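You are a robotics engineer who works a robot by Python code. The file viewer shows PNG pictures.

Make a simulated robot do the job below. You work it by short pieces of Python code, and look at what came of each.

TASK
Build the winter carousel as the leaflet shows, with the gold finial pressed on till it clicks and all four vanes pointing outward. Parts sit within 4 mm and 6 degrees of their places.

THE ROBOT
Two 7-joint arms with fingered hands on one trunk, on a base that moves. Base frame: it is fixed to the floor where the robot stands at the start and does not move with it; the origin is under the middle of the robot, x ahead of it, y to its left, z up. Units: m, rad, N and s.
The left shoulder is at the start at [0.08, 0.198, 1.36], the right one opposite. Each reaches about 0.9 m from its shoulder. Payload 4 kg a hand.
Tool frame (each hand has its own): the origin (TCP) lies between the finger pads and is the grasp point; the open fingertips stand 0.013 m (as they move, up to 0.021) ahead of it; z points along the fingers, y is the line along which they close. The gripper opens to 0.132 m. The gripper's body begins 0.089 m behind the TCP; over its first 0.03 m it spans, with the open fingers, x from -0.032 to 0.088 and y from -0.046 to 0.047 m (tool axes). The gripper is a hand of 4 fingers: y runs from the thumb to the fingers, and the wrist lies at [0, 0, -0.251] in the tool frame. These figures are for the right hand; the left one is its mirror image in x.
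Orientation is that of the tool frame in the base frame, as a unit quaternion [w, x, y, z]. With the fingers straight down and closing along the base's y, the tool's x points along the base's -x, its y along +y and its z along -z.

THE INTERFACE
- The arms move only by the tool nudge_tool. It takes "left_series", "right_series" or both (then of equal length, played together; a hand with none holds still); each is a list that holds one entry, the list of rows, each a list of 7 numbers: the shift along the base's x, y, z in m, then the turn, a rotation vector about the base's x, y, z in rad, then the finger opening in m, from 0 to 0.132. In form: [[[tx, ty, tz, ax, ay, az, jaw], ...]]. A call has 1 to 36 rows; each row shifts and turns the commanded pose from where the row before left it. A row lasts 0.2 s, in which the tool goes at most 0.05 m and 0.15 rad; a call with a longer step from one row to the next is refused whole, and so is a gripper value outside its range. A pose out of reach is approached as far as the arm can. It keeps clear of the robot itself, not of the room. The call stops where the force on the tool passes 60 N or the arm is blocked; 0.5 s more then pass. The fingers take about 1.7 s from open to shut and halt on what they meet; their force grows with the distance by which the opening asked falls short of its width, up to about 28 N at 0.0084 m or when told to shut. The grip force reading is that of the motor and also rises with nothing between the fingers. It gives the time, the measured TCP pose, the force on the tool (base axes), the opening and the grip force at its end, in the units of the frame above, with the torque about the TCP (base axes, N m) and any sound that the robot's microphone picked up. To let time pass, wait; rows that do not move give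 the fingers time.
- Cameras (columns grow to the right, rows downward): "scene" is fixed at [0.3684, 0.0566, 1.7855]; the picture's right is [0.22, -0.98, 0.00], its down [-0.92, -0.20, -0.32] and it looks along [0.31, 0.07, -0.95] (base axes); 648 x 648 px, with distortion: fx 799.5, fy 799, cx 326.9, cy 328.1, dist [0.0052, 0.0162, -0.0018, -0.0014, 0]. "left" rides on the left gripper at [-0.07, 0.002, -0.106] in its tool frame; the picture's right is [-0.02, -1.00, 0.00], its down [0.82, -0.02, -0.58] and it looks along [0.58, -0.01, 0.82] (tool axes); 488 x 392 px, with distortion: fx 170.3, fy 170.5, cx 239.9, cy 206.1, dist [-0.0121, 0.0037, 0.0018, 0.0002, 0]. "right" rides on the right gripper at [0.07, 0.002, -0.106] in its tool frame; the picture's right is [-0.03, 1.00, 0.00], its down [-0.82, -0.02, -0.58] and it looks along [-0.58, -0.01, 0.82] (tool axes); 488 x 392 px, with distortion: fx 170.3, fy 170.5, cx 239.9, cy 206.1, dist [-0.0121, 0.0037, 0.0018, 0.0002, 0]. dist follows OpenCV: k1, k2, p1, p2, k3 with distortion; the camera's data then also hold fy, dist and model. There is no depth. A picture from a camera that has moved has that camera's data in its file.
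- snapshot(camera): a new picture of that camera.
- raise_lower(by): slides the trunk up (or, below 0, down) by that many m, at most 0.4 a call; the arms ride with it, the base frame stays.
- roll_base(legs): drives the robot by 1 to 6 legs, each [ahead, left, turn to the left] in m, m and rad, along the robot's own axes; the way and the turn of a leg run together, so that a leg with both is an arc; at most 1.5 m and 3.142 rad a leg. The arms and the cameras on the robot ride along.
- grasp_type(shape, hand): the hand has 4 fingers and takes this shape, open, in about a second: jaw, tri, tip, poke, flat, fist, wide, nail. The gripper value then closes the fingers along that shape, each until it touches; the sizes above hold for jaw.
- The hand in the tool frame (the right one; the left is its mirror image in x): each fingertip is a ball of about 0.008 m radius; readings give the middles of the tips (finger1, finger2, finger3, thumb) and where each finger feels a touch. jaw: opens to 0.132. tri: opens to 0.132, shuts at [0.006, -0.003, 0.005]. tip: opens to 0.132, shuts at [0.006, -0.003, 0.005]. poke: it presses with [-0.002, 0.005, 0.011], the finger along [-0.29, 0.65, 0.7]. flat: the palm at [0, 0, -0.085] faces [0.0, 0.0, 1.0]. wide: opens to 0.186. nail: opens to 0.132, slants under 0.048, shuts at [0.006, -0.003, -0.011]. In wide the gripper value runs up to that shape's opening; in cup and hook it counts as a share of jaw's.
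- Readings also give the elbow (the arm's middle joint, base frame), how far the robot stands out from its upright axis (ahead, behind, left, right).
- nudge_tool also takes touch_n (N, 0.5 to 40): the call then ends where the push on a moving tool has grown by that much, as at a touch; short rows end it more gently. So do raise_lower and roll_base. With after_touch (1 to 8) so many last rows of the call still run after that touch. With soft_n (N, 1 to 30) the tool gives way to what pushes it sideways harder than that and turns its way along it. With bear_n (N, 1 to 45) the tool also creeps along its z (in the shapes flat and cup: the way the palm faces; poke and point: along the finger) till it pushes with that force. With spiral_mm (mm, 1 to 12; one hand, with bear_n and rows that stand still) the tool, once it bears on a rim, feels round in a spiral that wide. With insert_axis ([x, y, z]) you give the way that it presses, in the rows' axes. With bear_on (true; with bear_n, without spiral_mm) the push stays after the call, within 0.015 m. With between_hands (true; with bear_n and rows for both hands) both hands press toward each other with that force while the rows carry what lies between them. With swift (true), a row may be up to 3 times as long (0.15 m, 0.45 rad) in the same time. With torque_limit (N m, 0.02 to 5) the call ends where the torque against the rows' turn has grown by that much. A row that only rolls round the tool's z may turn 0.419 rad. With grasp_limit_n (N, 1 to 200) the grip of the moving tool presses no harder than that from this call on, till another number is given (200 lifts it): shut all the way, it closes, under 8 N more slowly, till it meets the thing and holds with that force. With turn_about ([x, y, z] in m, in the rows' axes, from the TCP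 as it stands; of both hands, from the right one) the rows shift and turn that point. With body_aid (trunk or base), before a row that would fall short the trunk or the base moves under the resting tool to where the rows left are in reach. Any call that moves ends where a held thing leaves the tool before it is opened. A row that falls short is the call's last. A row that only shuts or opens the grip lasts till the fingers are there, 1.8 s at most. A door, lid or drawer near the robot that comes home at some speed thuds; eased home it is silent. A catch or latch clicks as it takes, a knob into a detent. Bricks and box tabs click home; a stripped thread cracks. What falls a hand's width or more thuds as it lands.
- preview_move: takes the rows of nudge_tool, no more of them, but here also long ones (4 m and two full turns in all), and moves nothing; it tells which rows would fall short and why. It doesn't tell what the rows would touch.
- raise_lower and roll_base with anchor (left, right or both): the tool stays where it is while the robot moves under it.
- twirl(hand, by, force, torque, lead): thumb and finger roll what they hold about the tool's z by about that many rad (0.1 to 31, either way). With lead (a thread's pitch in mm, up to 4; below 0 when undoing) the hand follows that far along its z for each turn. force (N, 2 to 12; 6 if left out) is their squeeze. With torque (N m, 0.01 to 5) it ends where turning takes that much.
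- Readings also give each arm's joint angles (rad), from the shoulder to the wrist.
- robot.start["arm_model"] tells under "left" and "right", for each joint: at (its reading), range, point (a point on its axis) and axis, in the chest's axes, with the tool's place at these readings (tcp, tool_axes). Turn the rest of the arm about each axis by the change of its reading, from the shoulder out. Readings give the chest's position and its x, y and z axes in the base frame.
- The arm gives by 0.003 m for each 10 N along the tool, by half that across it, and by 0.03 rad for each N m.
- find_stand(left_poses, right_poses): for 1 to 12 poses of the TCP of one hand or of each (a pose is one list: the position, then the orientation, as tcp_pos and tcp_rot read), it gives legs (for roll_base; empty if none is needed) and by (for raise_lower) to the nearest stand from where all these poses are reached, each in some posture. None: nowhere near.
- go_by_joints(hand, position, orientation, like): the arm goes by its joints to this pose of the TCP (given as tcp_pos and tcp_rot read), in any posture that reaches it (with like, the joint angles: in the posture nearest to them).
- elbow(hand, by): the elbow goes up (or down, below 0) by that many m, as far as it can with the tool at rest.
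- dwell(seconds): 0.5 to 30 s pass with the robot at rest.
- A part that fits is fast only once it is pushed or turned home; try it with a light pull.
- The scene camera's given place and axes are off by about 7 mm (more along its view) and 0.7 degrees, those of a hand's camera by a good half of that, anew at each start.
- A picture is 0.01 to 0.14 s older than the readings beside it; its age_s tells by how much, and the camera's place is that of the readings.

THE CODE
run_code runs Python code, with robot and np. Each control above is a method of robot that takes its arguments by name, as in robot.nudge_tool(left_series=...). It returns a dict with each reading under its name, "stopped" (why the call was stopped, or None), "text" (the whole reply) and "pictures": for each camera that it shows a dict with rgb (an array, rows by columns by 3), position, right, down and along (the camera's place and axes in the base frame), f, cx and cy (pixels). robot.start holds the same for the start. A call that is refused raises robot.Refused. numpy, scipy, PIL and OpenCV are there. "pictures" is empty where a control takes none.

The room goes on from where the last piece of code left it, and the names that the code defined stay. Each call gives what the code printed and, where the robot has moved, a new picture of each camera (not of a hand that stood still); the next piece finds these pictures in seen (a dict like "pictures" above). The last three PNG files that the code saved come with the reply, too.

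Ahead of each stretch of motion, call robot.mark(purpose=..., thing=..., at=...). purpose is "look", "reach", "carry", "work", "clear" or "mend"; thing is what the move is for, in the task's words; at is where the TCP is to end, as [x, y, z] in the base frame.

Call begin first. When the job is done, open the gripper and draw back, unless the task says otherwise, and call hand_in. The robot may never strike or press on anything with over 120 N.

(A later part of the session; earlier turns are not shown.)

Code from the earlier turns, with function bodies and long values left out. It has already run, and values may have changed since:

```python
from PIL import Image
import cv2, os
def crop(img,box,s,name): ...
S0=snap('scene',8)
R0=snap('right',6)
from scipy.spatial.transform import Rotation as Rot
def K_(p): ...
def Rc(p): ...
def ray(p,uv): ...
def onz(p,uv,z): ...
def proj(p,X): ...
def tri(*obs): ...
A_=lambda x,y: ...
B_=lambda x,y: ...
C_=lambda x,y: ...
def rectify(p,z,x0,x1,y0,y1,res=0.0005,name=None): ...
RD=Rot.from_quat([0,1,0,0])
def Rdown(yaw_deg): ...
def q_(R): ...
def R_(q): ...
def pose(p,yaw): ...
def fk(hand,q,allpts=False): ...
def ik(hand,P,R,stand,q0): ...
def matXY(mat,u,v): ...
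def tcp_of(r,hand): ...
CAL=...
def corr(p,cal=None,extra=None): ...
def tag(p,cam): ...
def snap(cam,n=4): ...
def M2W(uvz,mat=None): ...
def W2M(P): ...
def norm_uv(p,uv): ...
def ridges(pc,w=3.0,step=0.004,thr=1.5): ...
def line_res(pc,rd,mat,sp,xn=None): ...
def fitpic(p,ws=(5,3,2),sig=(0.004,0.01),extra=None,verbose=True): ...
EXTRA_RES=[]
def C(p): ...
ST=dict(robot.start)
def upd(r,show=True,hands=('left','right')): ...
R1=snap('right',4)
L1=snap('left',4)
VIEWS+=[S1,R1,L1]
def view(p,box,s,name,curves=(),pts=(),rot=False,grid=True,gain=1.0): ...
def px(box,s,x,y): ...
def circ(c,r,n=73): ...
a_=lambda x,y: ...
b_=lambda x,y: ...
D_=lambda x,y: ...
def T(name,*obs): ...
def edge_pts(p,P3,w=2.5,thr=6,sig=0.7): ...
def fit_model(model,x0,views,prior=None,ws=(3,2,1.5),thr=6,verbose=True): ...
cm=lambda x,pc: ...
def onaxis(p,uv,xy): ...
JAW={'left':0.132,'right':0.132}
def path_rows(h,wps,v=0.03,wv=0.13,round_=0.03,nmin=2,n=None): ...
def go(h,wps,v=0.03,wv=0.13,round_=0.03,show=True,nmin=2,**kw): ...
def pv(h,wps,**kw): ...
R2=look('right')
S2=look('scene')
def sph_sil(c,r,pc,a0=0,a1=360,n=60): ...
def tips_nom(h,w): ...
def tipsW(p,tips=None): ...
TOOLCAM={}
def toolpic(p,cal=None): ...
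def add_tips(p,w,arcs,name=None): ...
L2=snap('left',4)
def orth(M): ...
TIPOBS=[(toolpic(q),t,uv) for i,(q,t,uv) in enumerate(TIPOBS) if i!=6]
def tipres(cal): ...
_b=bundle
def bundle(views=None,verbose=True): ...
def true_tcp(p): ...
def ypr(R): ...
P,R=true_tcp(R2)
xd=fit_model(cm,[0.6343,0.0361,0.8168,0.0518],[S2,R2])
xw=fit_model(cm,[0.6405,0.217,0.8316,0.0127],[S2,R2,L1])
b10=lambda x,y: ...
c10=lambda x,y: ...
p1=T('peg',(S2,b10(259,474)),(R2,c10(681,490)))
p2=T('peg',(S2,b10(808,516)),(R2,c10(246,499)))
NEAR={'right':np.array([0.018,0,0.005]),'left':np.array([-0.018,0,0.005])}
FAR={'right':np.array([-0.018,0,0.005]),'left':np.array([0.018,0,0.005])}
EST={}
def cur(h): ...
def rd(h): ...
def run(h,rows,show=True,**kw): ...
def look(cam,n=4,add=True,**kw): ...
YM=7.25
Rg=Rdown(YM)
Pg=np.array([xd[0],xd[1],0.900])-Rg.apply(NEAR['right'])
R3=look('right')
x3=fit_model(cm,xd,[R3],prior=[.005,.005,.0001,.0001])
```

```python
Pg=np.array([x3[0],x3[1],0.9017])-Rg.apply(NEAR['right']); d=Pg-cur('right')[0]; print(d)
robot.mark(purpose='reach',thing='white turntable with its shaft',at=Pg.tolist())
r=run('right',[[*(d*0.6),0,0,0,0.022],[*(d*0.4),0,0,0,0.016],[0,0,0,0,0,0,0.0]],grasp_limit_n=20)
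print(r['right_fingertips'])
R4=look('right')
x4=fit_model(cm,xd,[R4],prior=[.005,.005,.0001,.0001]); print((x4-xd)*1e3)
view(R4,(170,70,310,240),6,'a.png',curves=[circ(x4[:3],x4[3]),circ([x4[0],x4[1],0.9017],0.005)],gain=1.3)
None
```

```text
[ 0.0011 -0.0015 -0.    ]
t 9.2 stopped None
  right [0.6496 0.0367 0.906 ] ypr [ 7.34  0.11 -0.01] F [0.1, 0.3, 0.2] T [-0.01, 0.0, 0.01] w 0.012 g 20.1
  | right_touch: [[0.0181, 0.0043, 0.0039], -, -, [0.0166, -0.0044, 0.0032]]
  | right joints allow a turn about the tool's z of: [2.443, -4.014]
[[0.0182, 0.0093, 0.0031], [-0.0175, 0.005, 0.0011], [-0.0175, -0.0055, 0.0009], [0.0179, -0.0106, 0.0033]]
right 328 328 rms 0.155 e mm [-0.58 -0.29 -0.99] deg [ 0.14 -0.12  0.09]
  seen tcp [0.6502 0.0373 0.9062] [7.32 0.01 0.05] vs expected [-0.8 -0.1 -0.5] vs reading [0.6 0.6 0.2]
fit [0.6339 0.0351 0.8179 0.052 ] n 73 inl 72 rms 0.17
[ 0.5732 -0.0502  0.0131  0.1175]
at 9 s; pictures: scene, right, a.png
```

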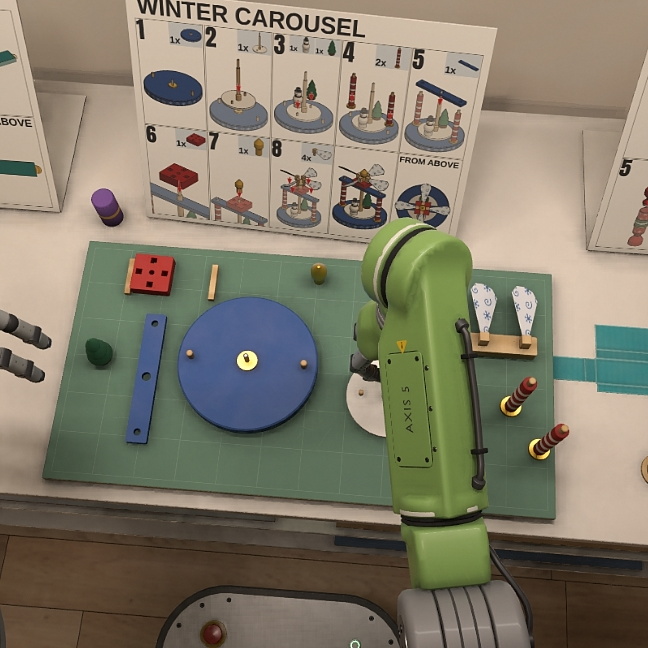

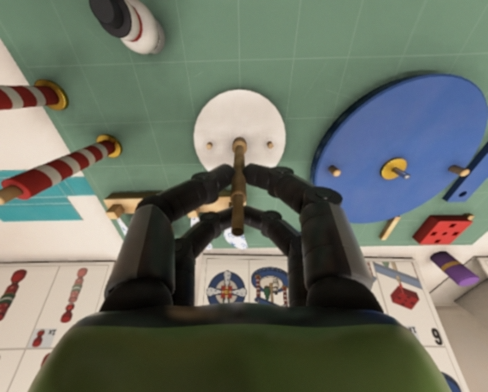

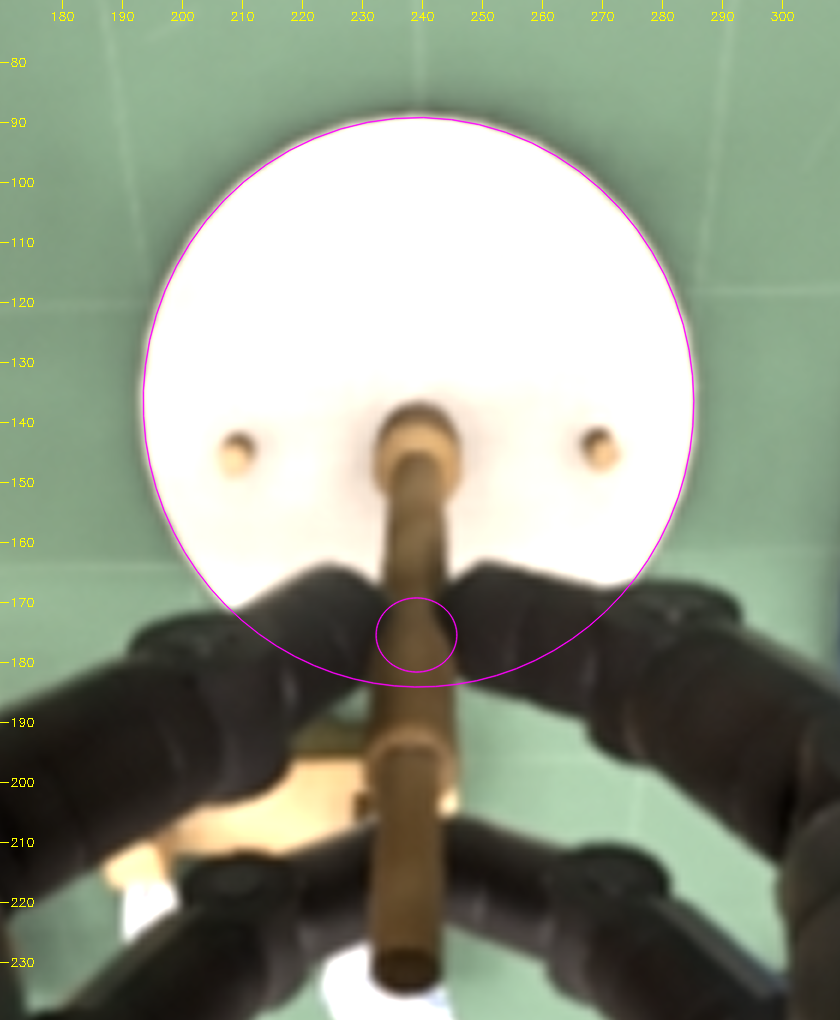

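```python
_path_rows=path_rows
def path_rows(h,wps,v=0.03,wv=0.13,round_=0.03,nmin=2,n=None,pt=None):
    if pt is None: return _path_rows(h,wps,v,wv,round_,nmin,n)
    P,R=cur(h); had=EST.get(h); Q=P+R.apply(pt); EST[h]=(Q,R)
    try: rows=_path_rows(h,wps,v,wv,round_,nmin,n)
    finally:
        if had is None: EST.pop(h)
        else: EST[h]=had
    out=[]
    for w in rows:
        Q=Q+w[:3]; R=Rot.from_rotvec(w[3:6])*R; P2=Q-R.apply(pt); out.append([*map(float,P2-P),*w[3:]]); P=P2
    return out
def go(h,wps,v=0.03,wv=0.13,round_=0.03,show=True,nmin=2,pt=None,check=True,**kw):
    rows=path_rows(h,wps,v,wv,round_,nmin,pt=pt)
    if check:
        t=robot.preview_move(**{h+'_series':[rows]})['text']
        if not t.startswith('every row is in reach'): raise RuntimeError(t)
    return run(h,rows,show,**kw)
def mark(purpose,thing,P,R=None,pt=None):
    P=np.array(P,float)
    if pt is not None: P=P-R.apply(pt)
    robot.mark(purpose=purpose,thing=thing,at=[round(float(a),4) for a in P])
def intool(p,X): P,R=p['tcp']; return R.inv().apply(np.array(X)-P)
ptR=intool(R4,[x4[0],x4[1],CAL['mat'][3]]); print(ptR)
BASE=xw[:3].copy(); Rp=Rdown(YM+90)
tgt=[BASE[0],BASE[1],0.858]
mark('carry','white turntable onto the base pin',tgt,Rp,ptR)
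r=go('right',[([x4[0],x4[1],0.872],Rg),([BASE[0],BASE[1],0.872],Rp),(tgt,Rp)],pt=ptR,v=0.025,round_=0.025)
R5=look('right'); S5=look('scene')
```

```text
[ 0.0165 -0.0002  0.0944]
t 13.3 stopped None
  right [0.6378 0.2316 0.9512] ypr [96.81 -0.01 -0.16] F [-0.8, 0.8, 0.4] T [-0.04, 0.02, -0.02] w 0.0117 g 20.2
  | right_touch: [[0.0165, 0.0045, 0.003], -, -, [0.017, -0.0045, 0.0018]]
  | right joints allow a turn about the tool's z of: [3.665, -2.967]
right 218 217 rms 0.169 e mm [-1.6  -0.47 -0.49] deg [0.1  0.13 0.07]
  seen tcp [0.6367 0.231  0.9513] [96.8   0.04 -0.08] vs expected [ 0.5 -0.6 -1.1] vs reading [-1.1 -0.6  0.1]
at 13 s; pictures: scene, right
```

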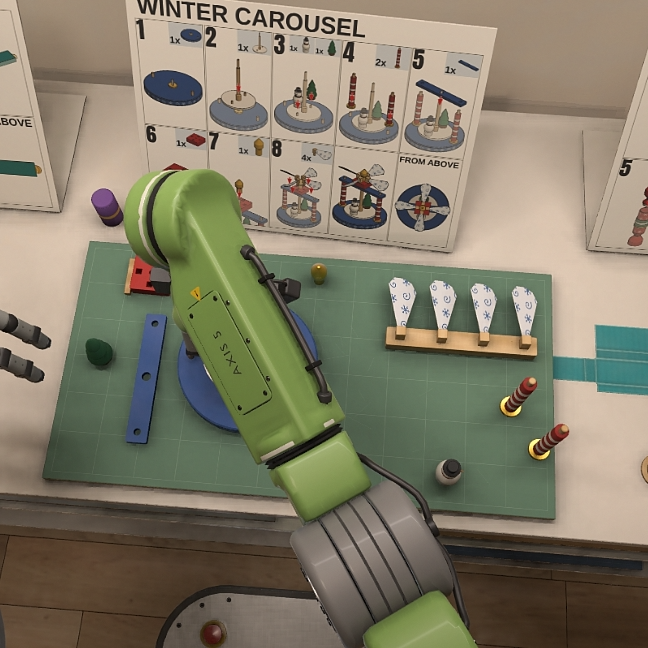

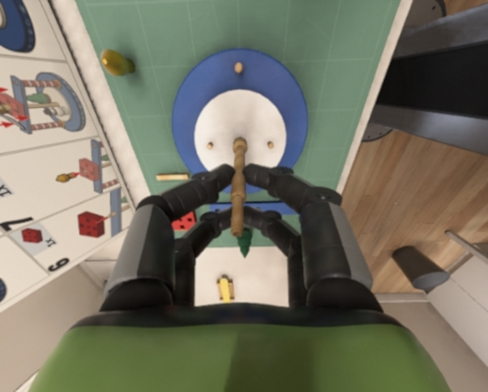

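```python
L3=look('left')
bundle(verbose=1)
def tcirc(c,r,tilt,n=100):
    return np.array(c)+Rot.from_rotvec([tilt[0],tilt[1],0]).apply(circ([0,0,0],r,n))
BM=np.array([0.1521,0.3766]); BASE=M2W([*BM,0.0215]); print('base',BASE)
dm=lambda x,pc:[tcirc(x[:3],0.0519,x[3:5])]
g=[BASE[0],BASE[1],0.863,0,0]
x5=fit_model(dm,g,[R5,L3],prior=[.005,.005,.005,.03,.03]); print((x5[:3]-BASE)*1e3,np.degrees(x5[3:]))
xb=fit_model(cm,[BASE[0],BASE[1],0.829,0.087],[S0,R3,R2,R1,L1]); print(W2M(xb[:3]))
xb5=fit_model(cm,xb,[R5,L3],prior=[.005,.005,.0001,.0001]); print(W2M(xb5[:3]))
view(R5,(160,40,320,200),6,'a.png',curves=dm(x5,None)+[circ(xb[:3],xb[3])])
view(L3,(340,0,488,180),6,'b.png',curves=dm(x5,None)+[circ(xb[:3],xb[3])])
None
```

```text
left 255 255 rms 0.188 e mm [ 0.94  0.27 -0.83] deg [-0.05 -0.04 -0.01]
  seen tcp [0.543  0.4789 0.9868] [ 7.33  0.02 -0.08] vs expected [-2.7  0.3 -0.5] vs reading [-2.7  0.3 -0.5]
mat [ 0.5361 -0.1775  0.1275  0.812 ] 7.31 sd [0.0006 0.0004 0.0012 0.0004] sp [49.9801 50.0002]
scene [ 0.61  5.94 -0.29] [1.2  0.17 0.58] sd [0.64 0.9  0.62]
left [ 4.05 -1.3   0.45] [-0.02  0.48 -0.24] sd [0.33 0.33 0.41]
right [-0.27  1.83 -5.39] [-0.37  0.12 -0.15] sd [0.23 0.22 0.38]
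base [0.639  0.2154 0.8335]
fit [ 0.6389  0.2146  0.8635 -0.0141  0.0115] n 131 inl 129 rms 0.18
[-0.1855 -0.8279 29.98  ] [-0.8082  0.6616]
fit [0.639  0.2154 0.8285 0.0877] n 380 inl 296 rms 0.25
[0.152  0.3766 0.0164]
fit [0.639  0.2154 0.8282 0.0879] n 120 inl 110 rms 0.21
[0.1521 0.3766 0.0162]
at 13 s; pictures: a.png, b.png
```

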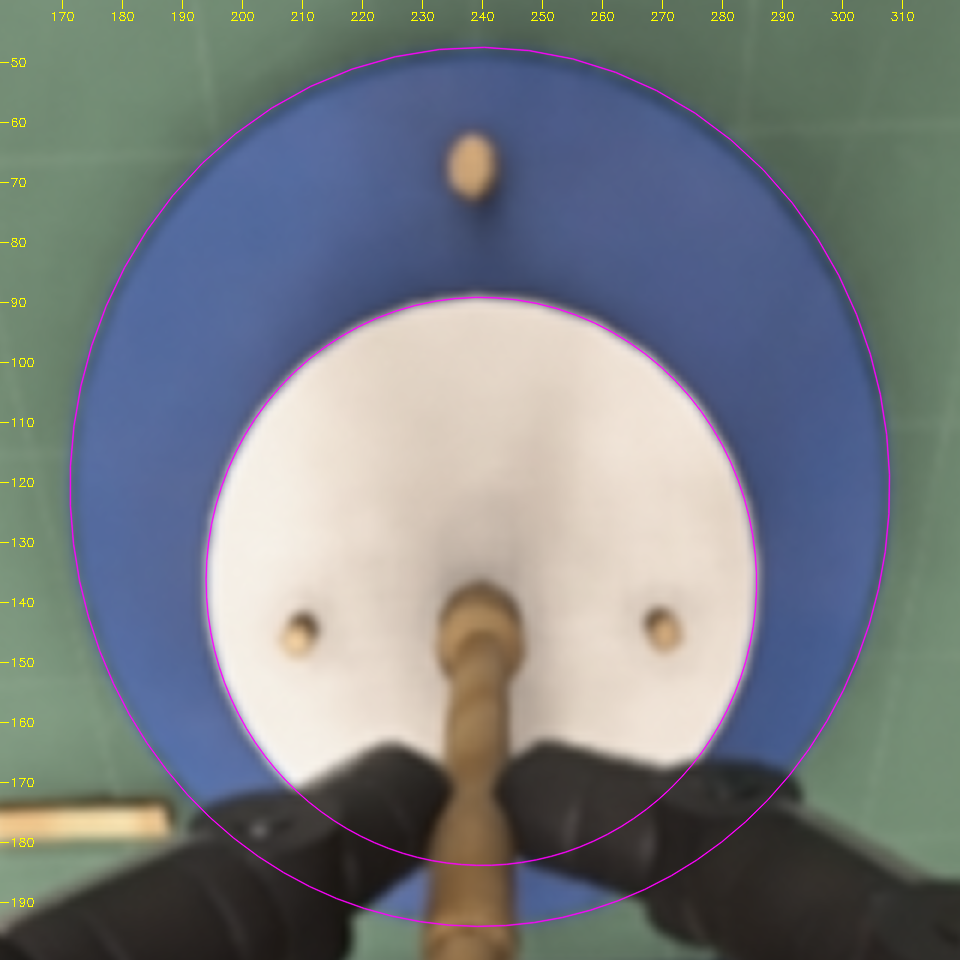

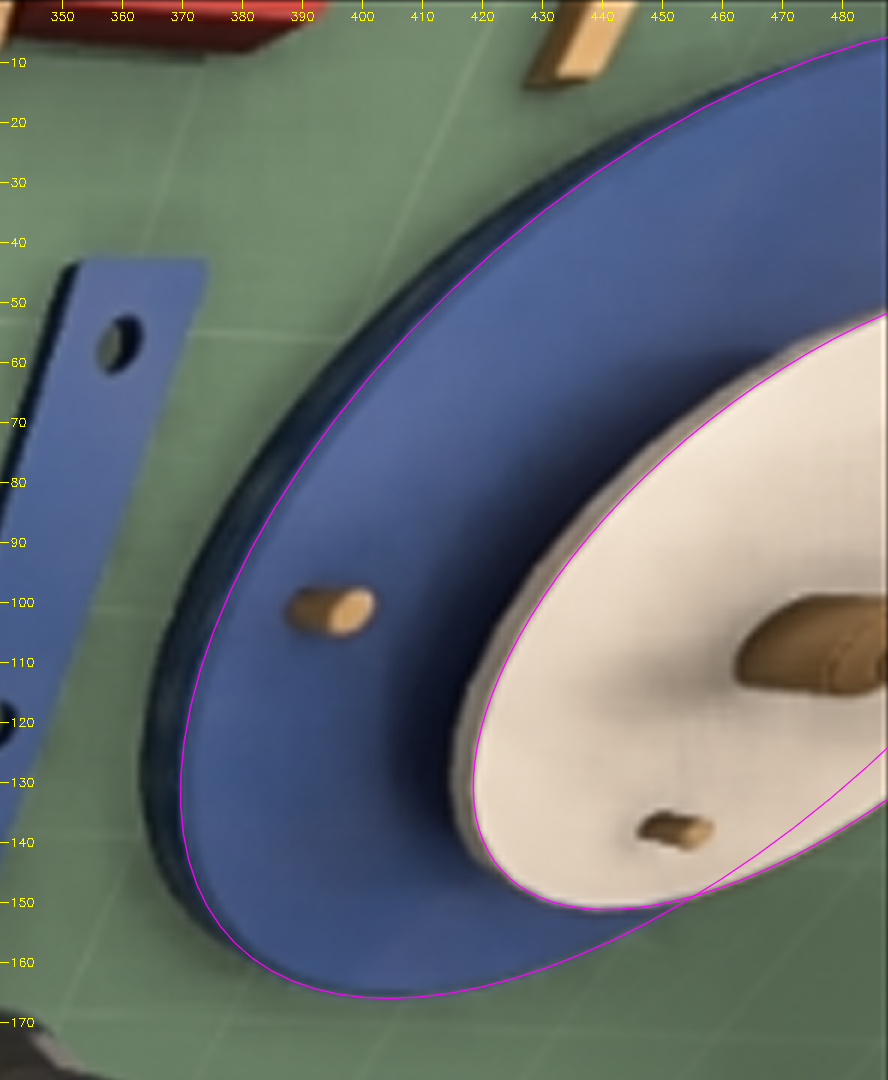

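```python
def down(h,dxy,dz,step=0.003,touch=3,lead=0.003,**kw):
    j=JAW[h]; n=int(np.ceil((dz-lead)/step))
    rows=[[dxy[0]*0.7,dxy[1]*0.7,-lead*0.4,0,0,0,j],[dxy[0]*0.3,dxy[1]*0.3,-lead*0.6,0,0,0,j]]+[[0,0,-(dz-lead)/n,0,0,0,j]]*n
    z0=rd(h)[0][2]; r=run(h,[[float(a) for a in w] for w in rows],touch_n=touch,**kw); print('  went down',round((z0-rd(h)[0][2])*1e3,1),'of',dz*1e3); return r
mark('carry','white turntable onto the base pin',cur('right')[0]+[0,0.0008,-0.024])
r=down('right',(0.0002,0.0008),0.026)
R6=look('right'); L4=look('left',add=False)
x6=fit_model(dm,[BASE[0],BASE[1],x5[2]+R6['tcp'][0][2]-R5['tcp'][0][2],0,0],[R6,L4],prior=[.005,.005,.005,.03,.03]); print((x6[:3]-BASE)*1e3,np.degrees(x6[3:]))
```

```text
t 16.2 stopped stopped in row 10 (right hand): the force on the tool changed by as much as was asked; the commanded pose now lies on the row's line, as far along as the tool got
  right [0.6371 0.2325 0.9284] ypr [96.65 -0.01 -0.16] F [-0.9, 0.5, 0.4] T [-0.01, -0.01, 0.01] w 0.0119 g 20.1
  | right_touch: [[0.0182, 0.0041, 0.003], -, -, [0.017, -0.005, 0.0025]]
  | right joints allow a turn about the tool's z of: [3.491, -2.967]
  | stopped in row 10 (right hand): the force on the tool changed by as much as was asked; the commanded pose now lies on the row's line, as far along as the tool got
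  went down 22.8 of 26.0
right 229 229 rms 0.132 e mm [-1.15  0.18 -0.16] deg [ 0.01  0.04 -0.01]
  seen tcp [0.6372 0.2323 0.9282] [96.72 -0.07 -0.1 ] vs expected [ 0.1 -0.2 -0.2] vs reading [ 0.1 -0.2 -0.2]
left 256 256 rms 0.193 e mm [-0.02 -0.54  0.03] deg [-0.08 -0.02  0.03]
  seen tcp [0.5435 0.4789 0.9872] [ 7.33  0.1  -0.04] vs expected [ 0.5 -0.   0.4] vs reading [-0.6  0.6  0.8]
fit [ 0.6387  0.2156  0.8403 -0.0141  0.0157] n 147 inl 145 rms 0.18
[-0.3354  0.2608  6.766 ] [-0.8066  0.8997]
at 16 s; pictures: scene, right
```

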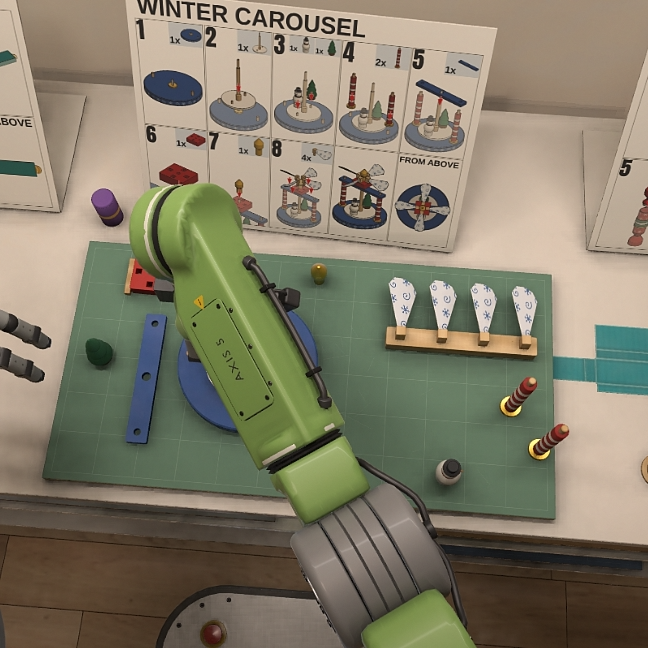

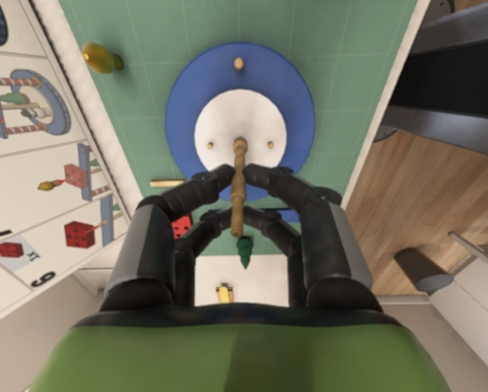

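```python
def tile(items,name):
    ims=[view(p,box,s,'_t.png',**kw) for p,box,s,kw in items]
    H=max(i.shape[0] for i in ims)
    Image.fromarray(np.hstack([np.pad(i,((0,H-i.shape[0]),(0,4),(0,0))) for i in ims])).save(name); os.remove('_t.png')
def around(p,X,r,size=420,**kw):
    pc=C(p); c=proj(pc,X); d=(np.array(X)-pc['position'])@pc['along']; h=int(np.ceil(pc['f']*r/d)); x0,y0=int(c[0])-h,int(c[1])-h
    return (p,(x0,y0,x0+2*h,y0+2*h),size/(2*h),kw)
SN=M2W([0.0326,0.1236,0.03]); TR=M2W([0.148,0.563,0.03])
def axis(xy,z0,z1): return np.array([[xy[0],xy[1],z0],[xy[0],xy[1],z1]])
ZM=CAL['mat'][3]
tile([around(p,SN,0.045,pts=[[SN[0],SN[1],ZM+z] for z in np.arange(0,0.071,0.01)]) for p in (S0,R0,R2,R3)],'a.png')
tile([around(p,TR,0.045,pts=[[TR[0],TR[1],ZM+z] for z in np.arange(0,0.071,0.01)]) for p in (S0,L3,R0,R6)],'b.png')
```

```text
at 16 s; pictures: a.png, b.png
```

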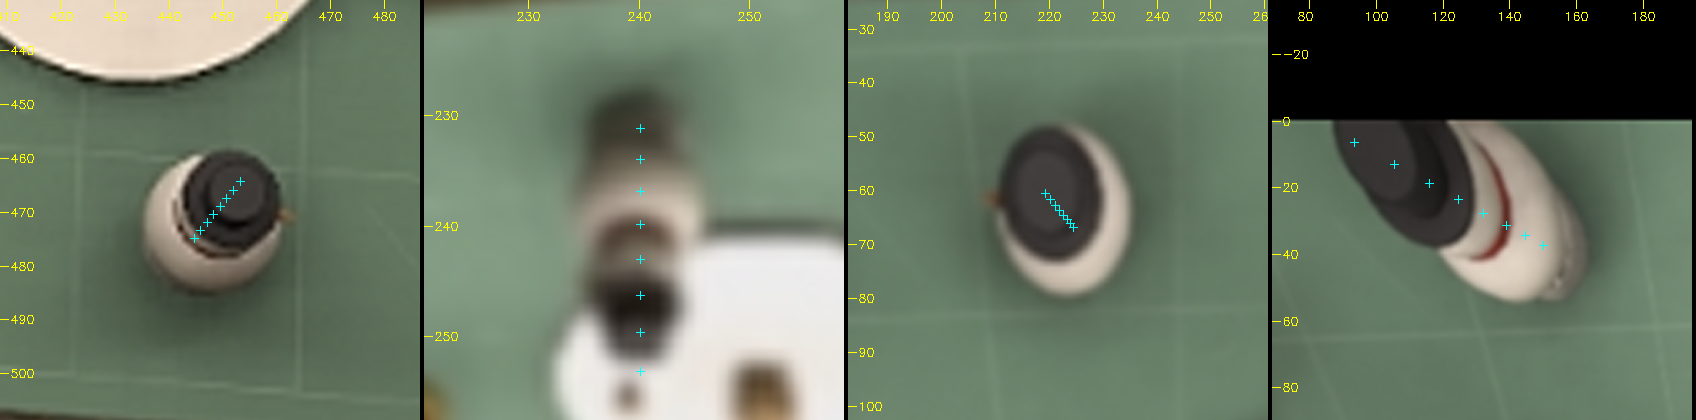

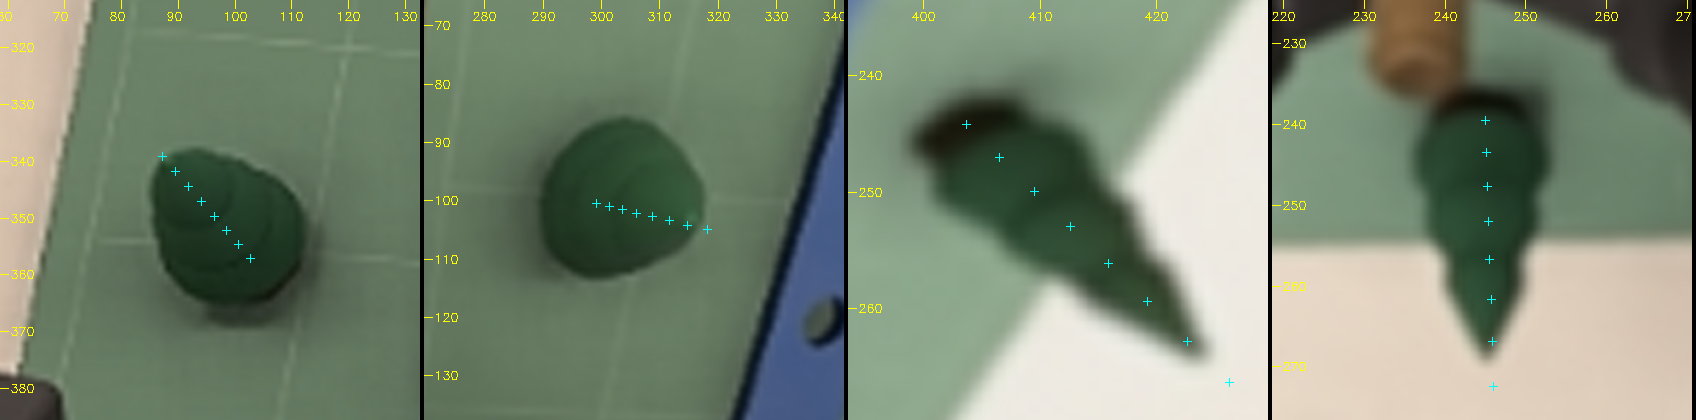

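```python
ZM=CAL['mat'][3]
sm=lambda x,pc:[sph_sil([x[0],x[1],x[2]],x[3],pc,n=50),circ([x[0],x[1],x[4]],x[5],50),circ([x[0],x[1],x[6]],x[7],40)]
xs=fit_model(sm,[SN[0],SN[1],ZM+0.025,0.0152,ZM+0.053,0.0105,ZM+0.064,0.0065],[S0,R2,R3,R4,R0],prior=[.003]*8,ws=(2,1.5,1)); print(W2M(xs[:3]),xs[4]-ZM,xs[6]-ZM)
tile([around(p,SN,0.045,curves=sm(xs,C(p))+[circ([xs[0],xs[1],ZM],0.012)]) for p in (S0,R0,R2,R3)],'a.png')
tm=lambda x,pc:[circ([x[0],x[1],x[2]],x[3],50),circ([x[0],x[1],x[4]],x[5],50),circ([x[0],x[1],x[6]],x[7],50)]
xt=fit_model(tm,[TR[0],TR[1],ZM+0.011,0.017,ZM+0.027,0.0135,ZM+0.043,0.0092],[S0,L3,R6,R0],prior=[.002]*8,ws=(2,1.5,1)); print(W2M(xt[:3]),xt[4]-ZM,xt[6]-ZM)
tile([around(p,TR,0.045,curves=tm(xt,C(p)),gain=1.6) for p in (S0,L3,R0,R6)],'b.png')
```

```text
fit [ 0.5519 -0.0513  0.8375  0.0146  0.8654  0.0104  0.8749  0.0057] n 457 inl 410 rms 0.26
[0.0317 0.1232 0.0255] 0.05332470053777805 0.06282401585260111
fit [0.6123 0.4006 0.8246 0.0161 0.8434 0.0127 0.8574 0.009 ] n 353 inl 311 rms 0.29
[0.1492 0.5637 0.0126] 0.03132252085655152 0.045363085372131295
at 16 s; pictures: a.png, b.png
```

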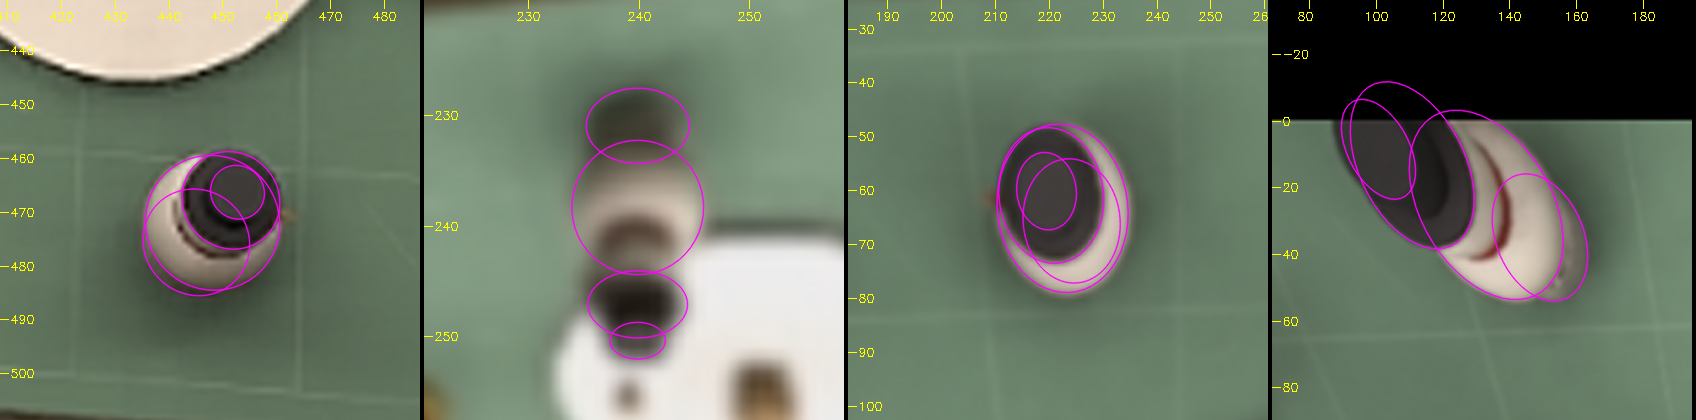

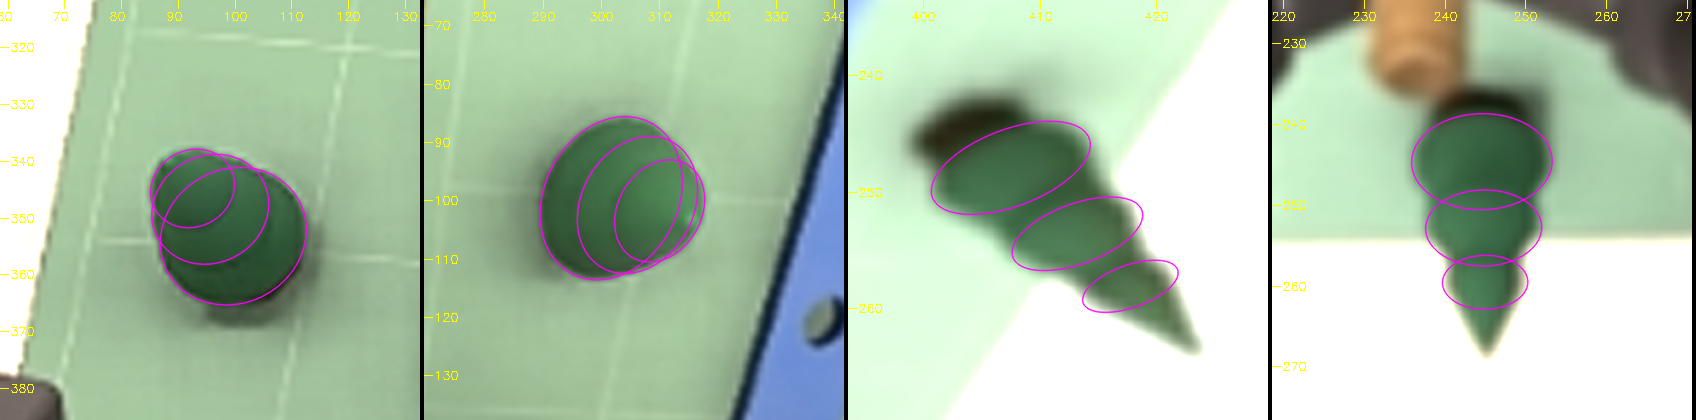

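```python
nose=onz(C(S0),(462.3,471.0),ZM+0.045)-np.array([xs[0],xs[1],0]); n2=onz(C(R2),(208,61.5),ZM+0.045)-np.array([xs[0],xs[1],0])
print('nose dir',np.degrees(np.arctan2(nose[1],nose[0])),np.degrees(np.arctan2(n2[1],n2[0])))
YM=np.degrees(CAL['mat'][2])
P,R=cur('right'); Rs_=Rdown(YM+90)
away=R.apply([1,0,0])
mark('clear','white turntable',P+away*0.06+[0,0,0.015])
r=run('right',[[0,0,0,0,0,0,0.032]],show=False)
hov=np.array([xs[0],xs[1],ZM+0.082]); 
Q=P+R.apply(FAR['right'])
mark('reach','snowman',hov,Rs_,FAR['right'])
r=go('right',[(Q+away*0.07+[0,0,0.005],R,0.036),(hov+[0,0,0.012],Rs_,0.046),(hov,Rs_,0.046)],pt=FAR['right'])
R7=look('right'); S7=look('scene')
xs7=fit_model(sm,xs,[R7],prior=[.003,.003]+[.0001]*6,ws=(2,1.5,1)); print((xs7-xs)[:2]*1e3)
x7=fit_model(dm,[BASE[0],BASE[1],ZM+0.028,0,0],[R7,S7],prior=[.005,.005,.005,.03,.03]); print((x7[:3]-BASE)*1e3,np.degrees(x7[3:]))
tile([around(R7,SN,0.045,size=600,curves=sm(xs7,C(R7))),around(S7,BASE,0.07,size=600,curves=dm(x7,None))],'a.png')
```

```text
nose dir -87.97334950386083 -86.06613586039417
t 21.6 stopped None
  right [ 0.5553 -0.0719  0.8971] ypr [97.54  0.01  0.16] F [0.0, 0.1, -0.6] T [-0.02, 0.01, -0.02] w 0.0436 g 0.0
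  | right joints allow a turn about the tool's z of: [4.363, -0.524]
right 298 298 rms 0.179 e mm [ 2.47 -0.71 -1.12] deg [-0.02  0.14  0.04]
  seen tcp [ 0.5562 -0.0724  0.8989] [97.62  0.17  0.3 ] vs expected [ 2.1 -3.3 -0.2] vs reading [ 0.9 -0.5  1.8]
fit [ 0.5517 -0.0497  0.8375  0.0145  0.8637  0.0105  0.8741  0.0063] n 112 inl 103 rms 0.24
[-0.2052  1.5933]
fit [ 0.6387  0.2155  0.8397  0.0011 -0.0037] n 143 inl 136 rms 0.19
[-0.3336  0.0725  6.1846] [ 0.0624 -0.2109]
at 22 s; pictures: scene, right, a.png
```

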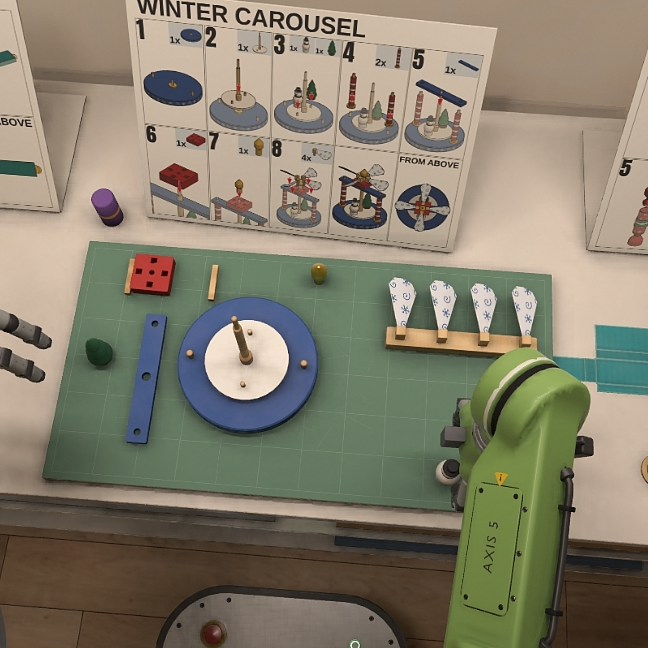

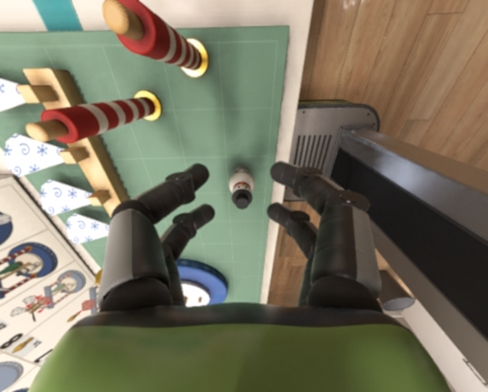

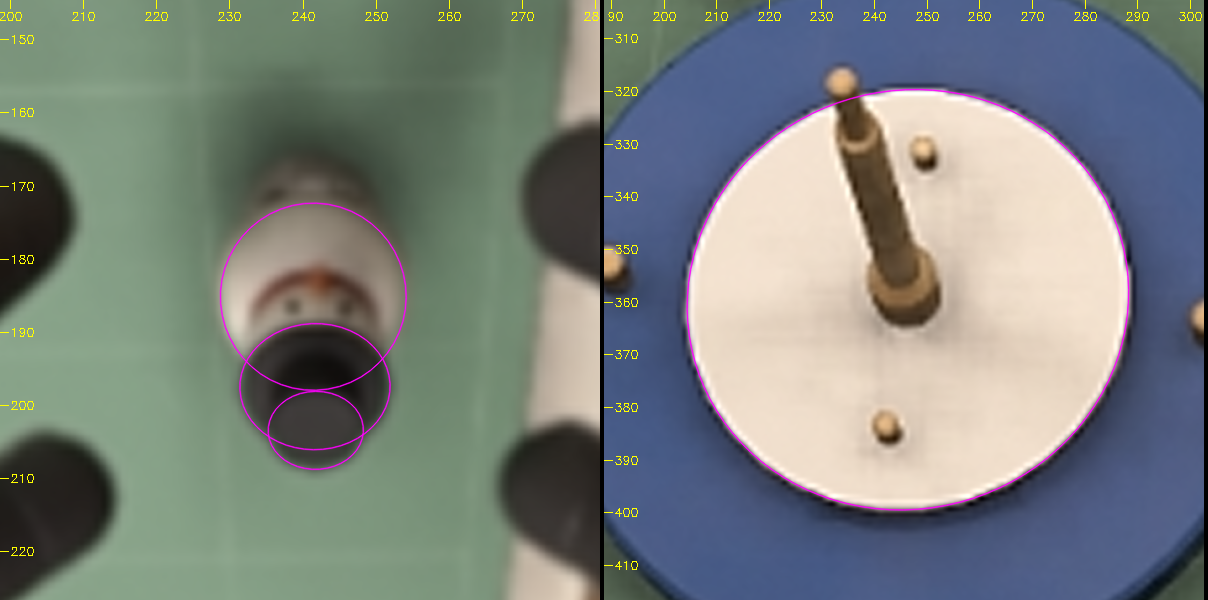

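```python
bundle(verbose=False); ZM=CAL['mat'][3]; BASE=M2W([*BM,0.0215])
xs=fit_model(sm,xs,[S0,R2,R3,R4,R0,R7],prior=[.003]*8,ws=(2,1.5,1)); print(W2M(xs[:3]),xs[4]-ZM,xs[6]-ZM)
L5=look('left',add=False)
P,R=true_tcp(R7)
box=[P+R.apply(np.array([[-.035,-.046,z],[-.035,.046,z],[.035,.046,z],[.035,-.046,z],[-.035,-.046,z]])) for z in (-0.089,-0.138)]
view(S7,(420,370,610,520),6,'a.png',curves=box,pts=[C(R7)['position'],P+R.apply([0,0,-0.251])])
P5,R5_=true_tcp(R5)
box=[P5+R5_.apply(np.array([[-.035,-.046,z],[-.035,.046,z],[.035,.046,z],[.035,-.046,z],[-.035,-.046,z]])) for z in (-0.089,-0.138)]
view(S5,(115,200,315,370),6,'b.png',curves=box,pts=[C(R5)['position'],P5+R5_.apply([0,0,-0.251])])
PF=M2W([BM[0]-0.034,BM[1],0.036]); PB=M2W([BM[0]+0.034,BM[1],0.036])
tile([around(S7,PF,0.012,pts=[PF]),around(S7,PB,0.012,pts=[PB]),around(L5,PF,0.012,pts=[PF]),around(L5,PB,0.012,pts=[PB])],'c.png')
```

```text
fit [ 0.5515 -0.051   0.8396  0.0144  0.8661  0.0104  0.8757  0.0058] n 563 inl 511 rms 0.29
[0.0318 0.1234 0.0273] 0.053775613547436096 0.06340475386038291
left 264 264 rms 0.197 e mm [-0.19 -0.29  0.59] deg [-0.11  0.06 -0.02]
  seen tcp [0.5438 0.4783 0.9873] [ 7.31  0.14 -0.06] vs expected [ 0.3 -0.6  0.1] vs reading [-0.3 -0.9  0.2]
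at 22 s; pictures: a.png, b.png, c.png
```

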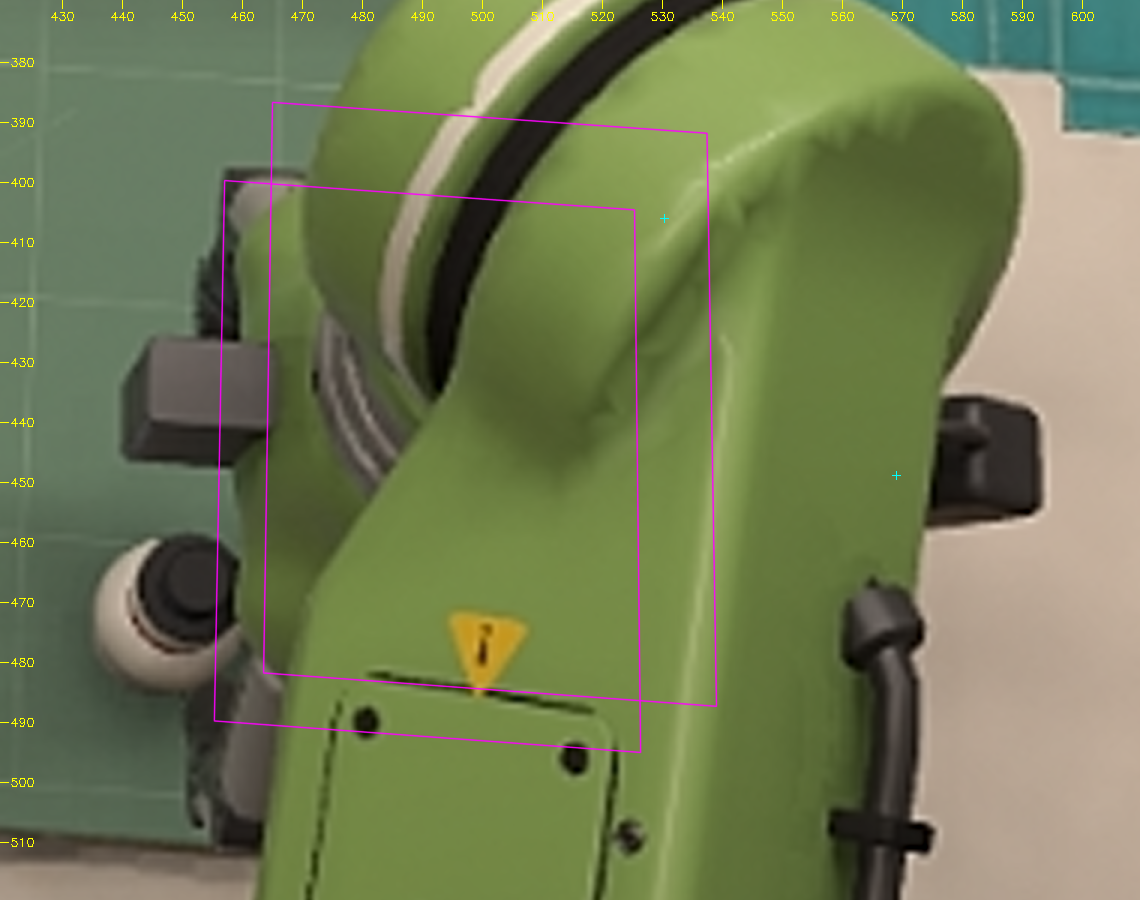

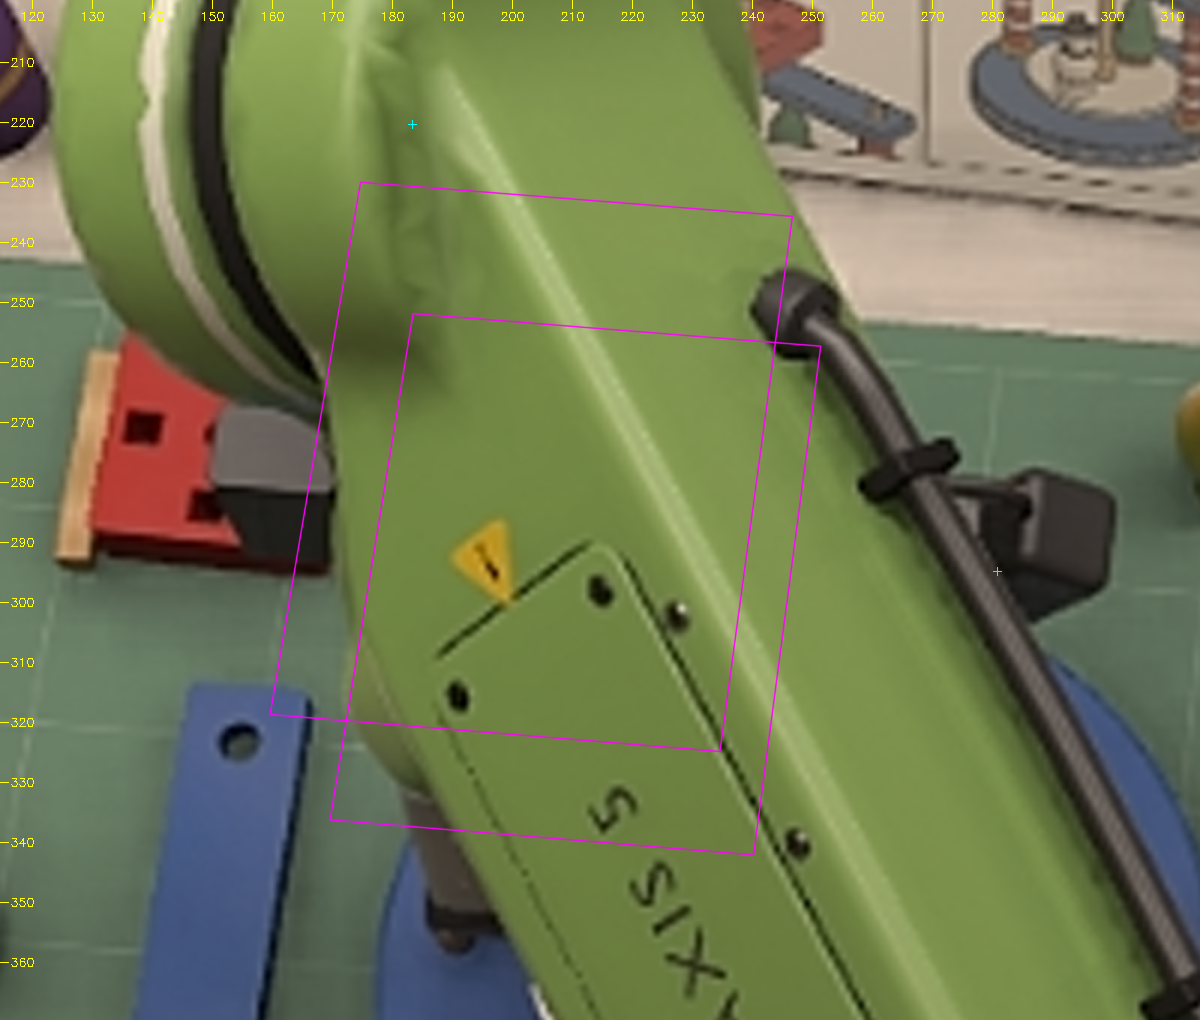

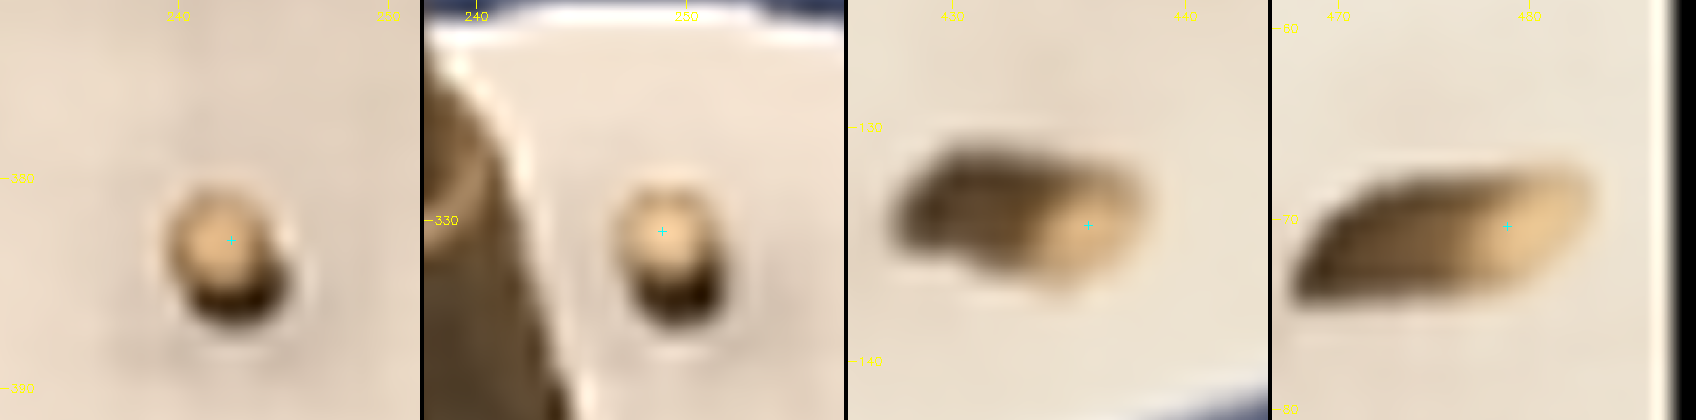

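```python
def scene_in_tool(ps,ph):
    P,R=true_tcp(ph); q=C(ps); q=dict(q); Rm=R.inv().as_matrix()
    q['position']=Rm@(q['position']-P)
    for k in('right','down','along'): q[k]=Rm@q[k]
    return q
A7=scene_in_tool(S7,R7); A5=scene_in_tool(S5,R5)
for u7,u5 in (((444.5,436.3),(150,280)),((445,426),(152,268)),((440,446),(156,294))):
    print(tri((A7,u7),(A5,u5)))
t4=lambda i,x,y,it:px(it[1],it[2],x-424*i,y)
its=[around(S7,PF,0.012),around(S7,PB,0.012),around(L5,PF,0.012),around(L5,PB,0.012)]
PF=T('front peg',(S7,t4(0,220,238,its[0])),(L5,t4(2,1085,230,its[2])))
PB=T('back peg',(S7,t4(1,665,230,its[1])),(L5,t4(3,1528,220,its[3])))
```

```text
(array([-0.0526,  0.0031, -0.1279]), [0.001, 0.001])
(array([-0.0523, -0.0074, -0.1306]), [0.0, 0.0])
(array([-0.0526,  0.0061, -0.0988]), [0.0005, 0.0005])
front peg [0.605  0.2116 0.8489] M [118.  377.2  36.6] [0.1 0.1]
back peg [0.6728 0.2193 0.8489] M [186.2 376.3  36.6] [0.2 0.2]
at 22 s; pictures: none, as the robot has not moved
```

```python
def Rtilt(h,yaw,deg): return Rdown(yaw)*Rot.from_euler('y',-deg if h=='right' else deg,degrees=True)
EST['right']=true_tcp(R7)
Rs_=Rtilt('right',93,15); gp=np.array([xs[0],xs[1],ZM+0.026])
mark('reach','snowman',gp,Rs_,FAR['right'])
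r=go('right',[(gp,Rs_,0.042)],pt=FAR['right'],v=0.02,wv=0.1)
R8=look('right')
xs8=fit_model(sm,xs,[R8],prior=[.003,.003]+[.0001]*6,ws=(2,1.5,1)); print((xs8-xs)[:2]*1e3)
print('belly in tool',intool(R8,gp))
tile([around(R8,gp,0.045,size=800,curves=sm(xs8,C(R8)))],'a.png')
```

```text
t 22.9 stopped stopped in row 2 (right hand): the arm was blocked (arm near the robot's body); the commanded pose is now the measured one
  right [ 0.5544 -0.0713  0.8956] ypr [97.54  0.29  0.71] F [-0.3, 0.5, -0.1] T [-0.04, -0.02, -0.02] w 0.0435 g 0.1
  | right joints allow a turn about the tool's z of: [4.363, -0.873]
  | stops so far: 1
  | stopped in row 2 (right hand): the arm was blocked (arm near the robot's body); the commanded pose is now the measured one
right 303 303 rms 0.193 e mm [ 0.6  -1.3   0.56] deg [0.04 0.1  0.11]
  seen tcp [ 0.5554 -0.0717  0.8972] [97.61  0.42  0.85] vs expected [ 1.  -0.4  1.6] vs reading [ 1.  -0.4  1.6]
fit [ 0.5515 -0.0508  0.8396  0.0139  0.8661  0.0105  0.8761  0.0062] n 109 inl 103 rms 0.25
[0.0706 0.1788]
belly in tool [-0.0201  0.0008  0.0592]
at 23 s; pictures: scene, a.png
```

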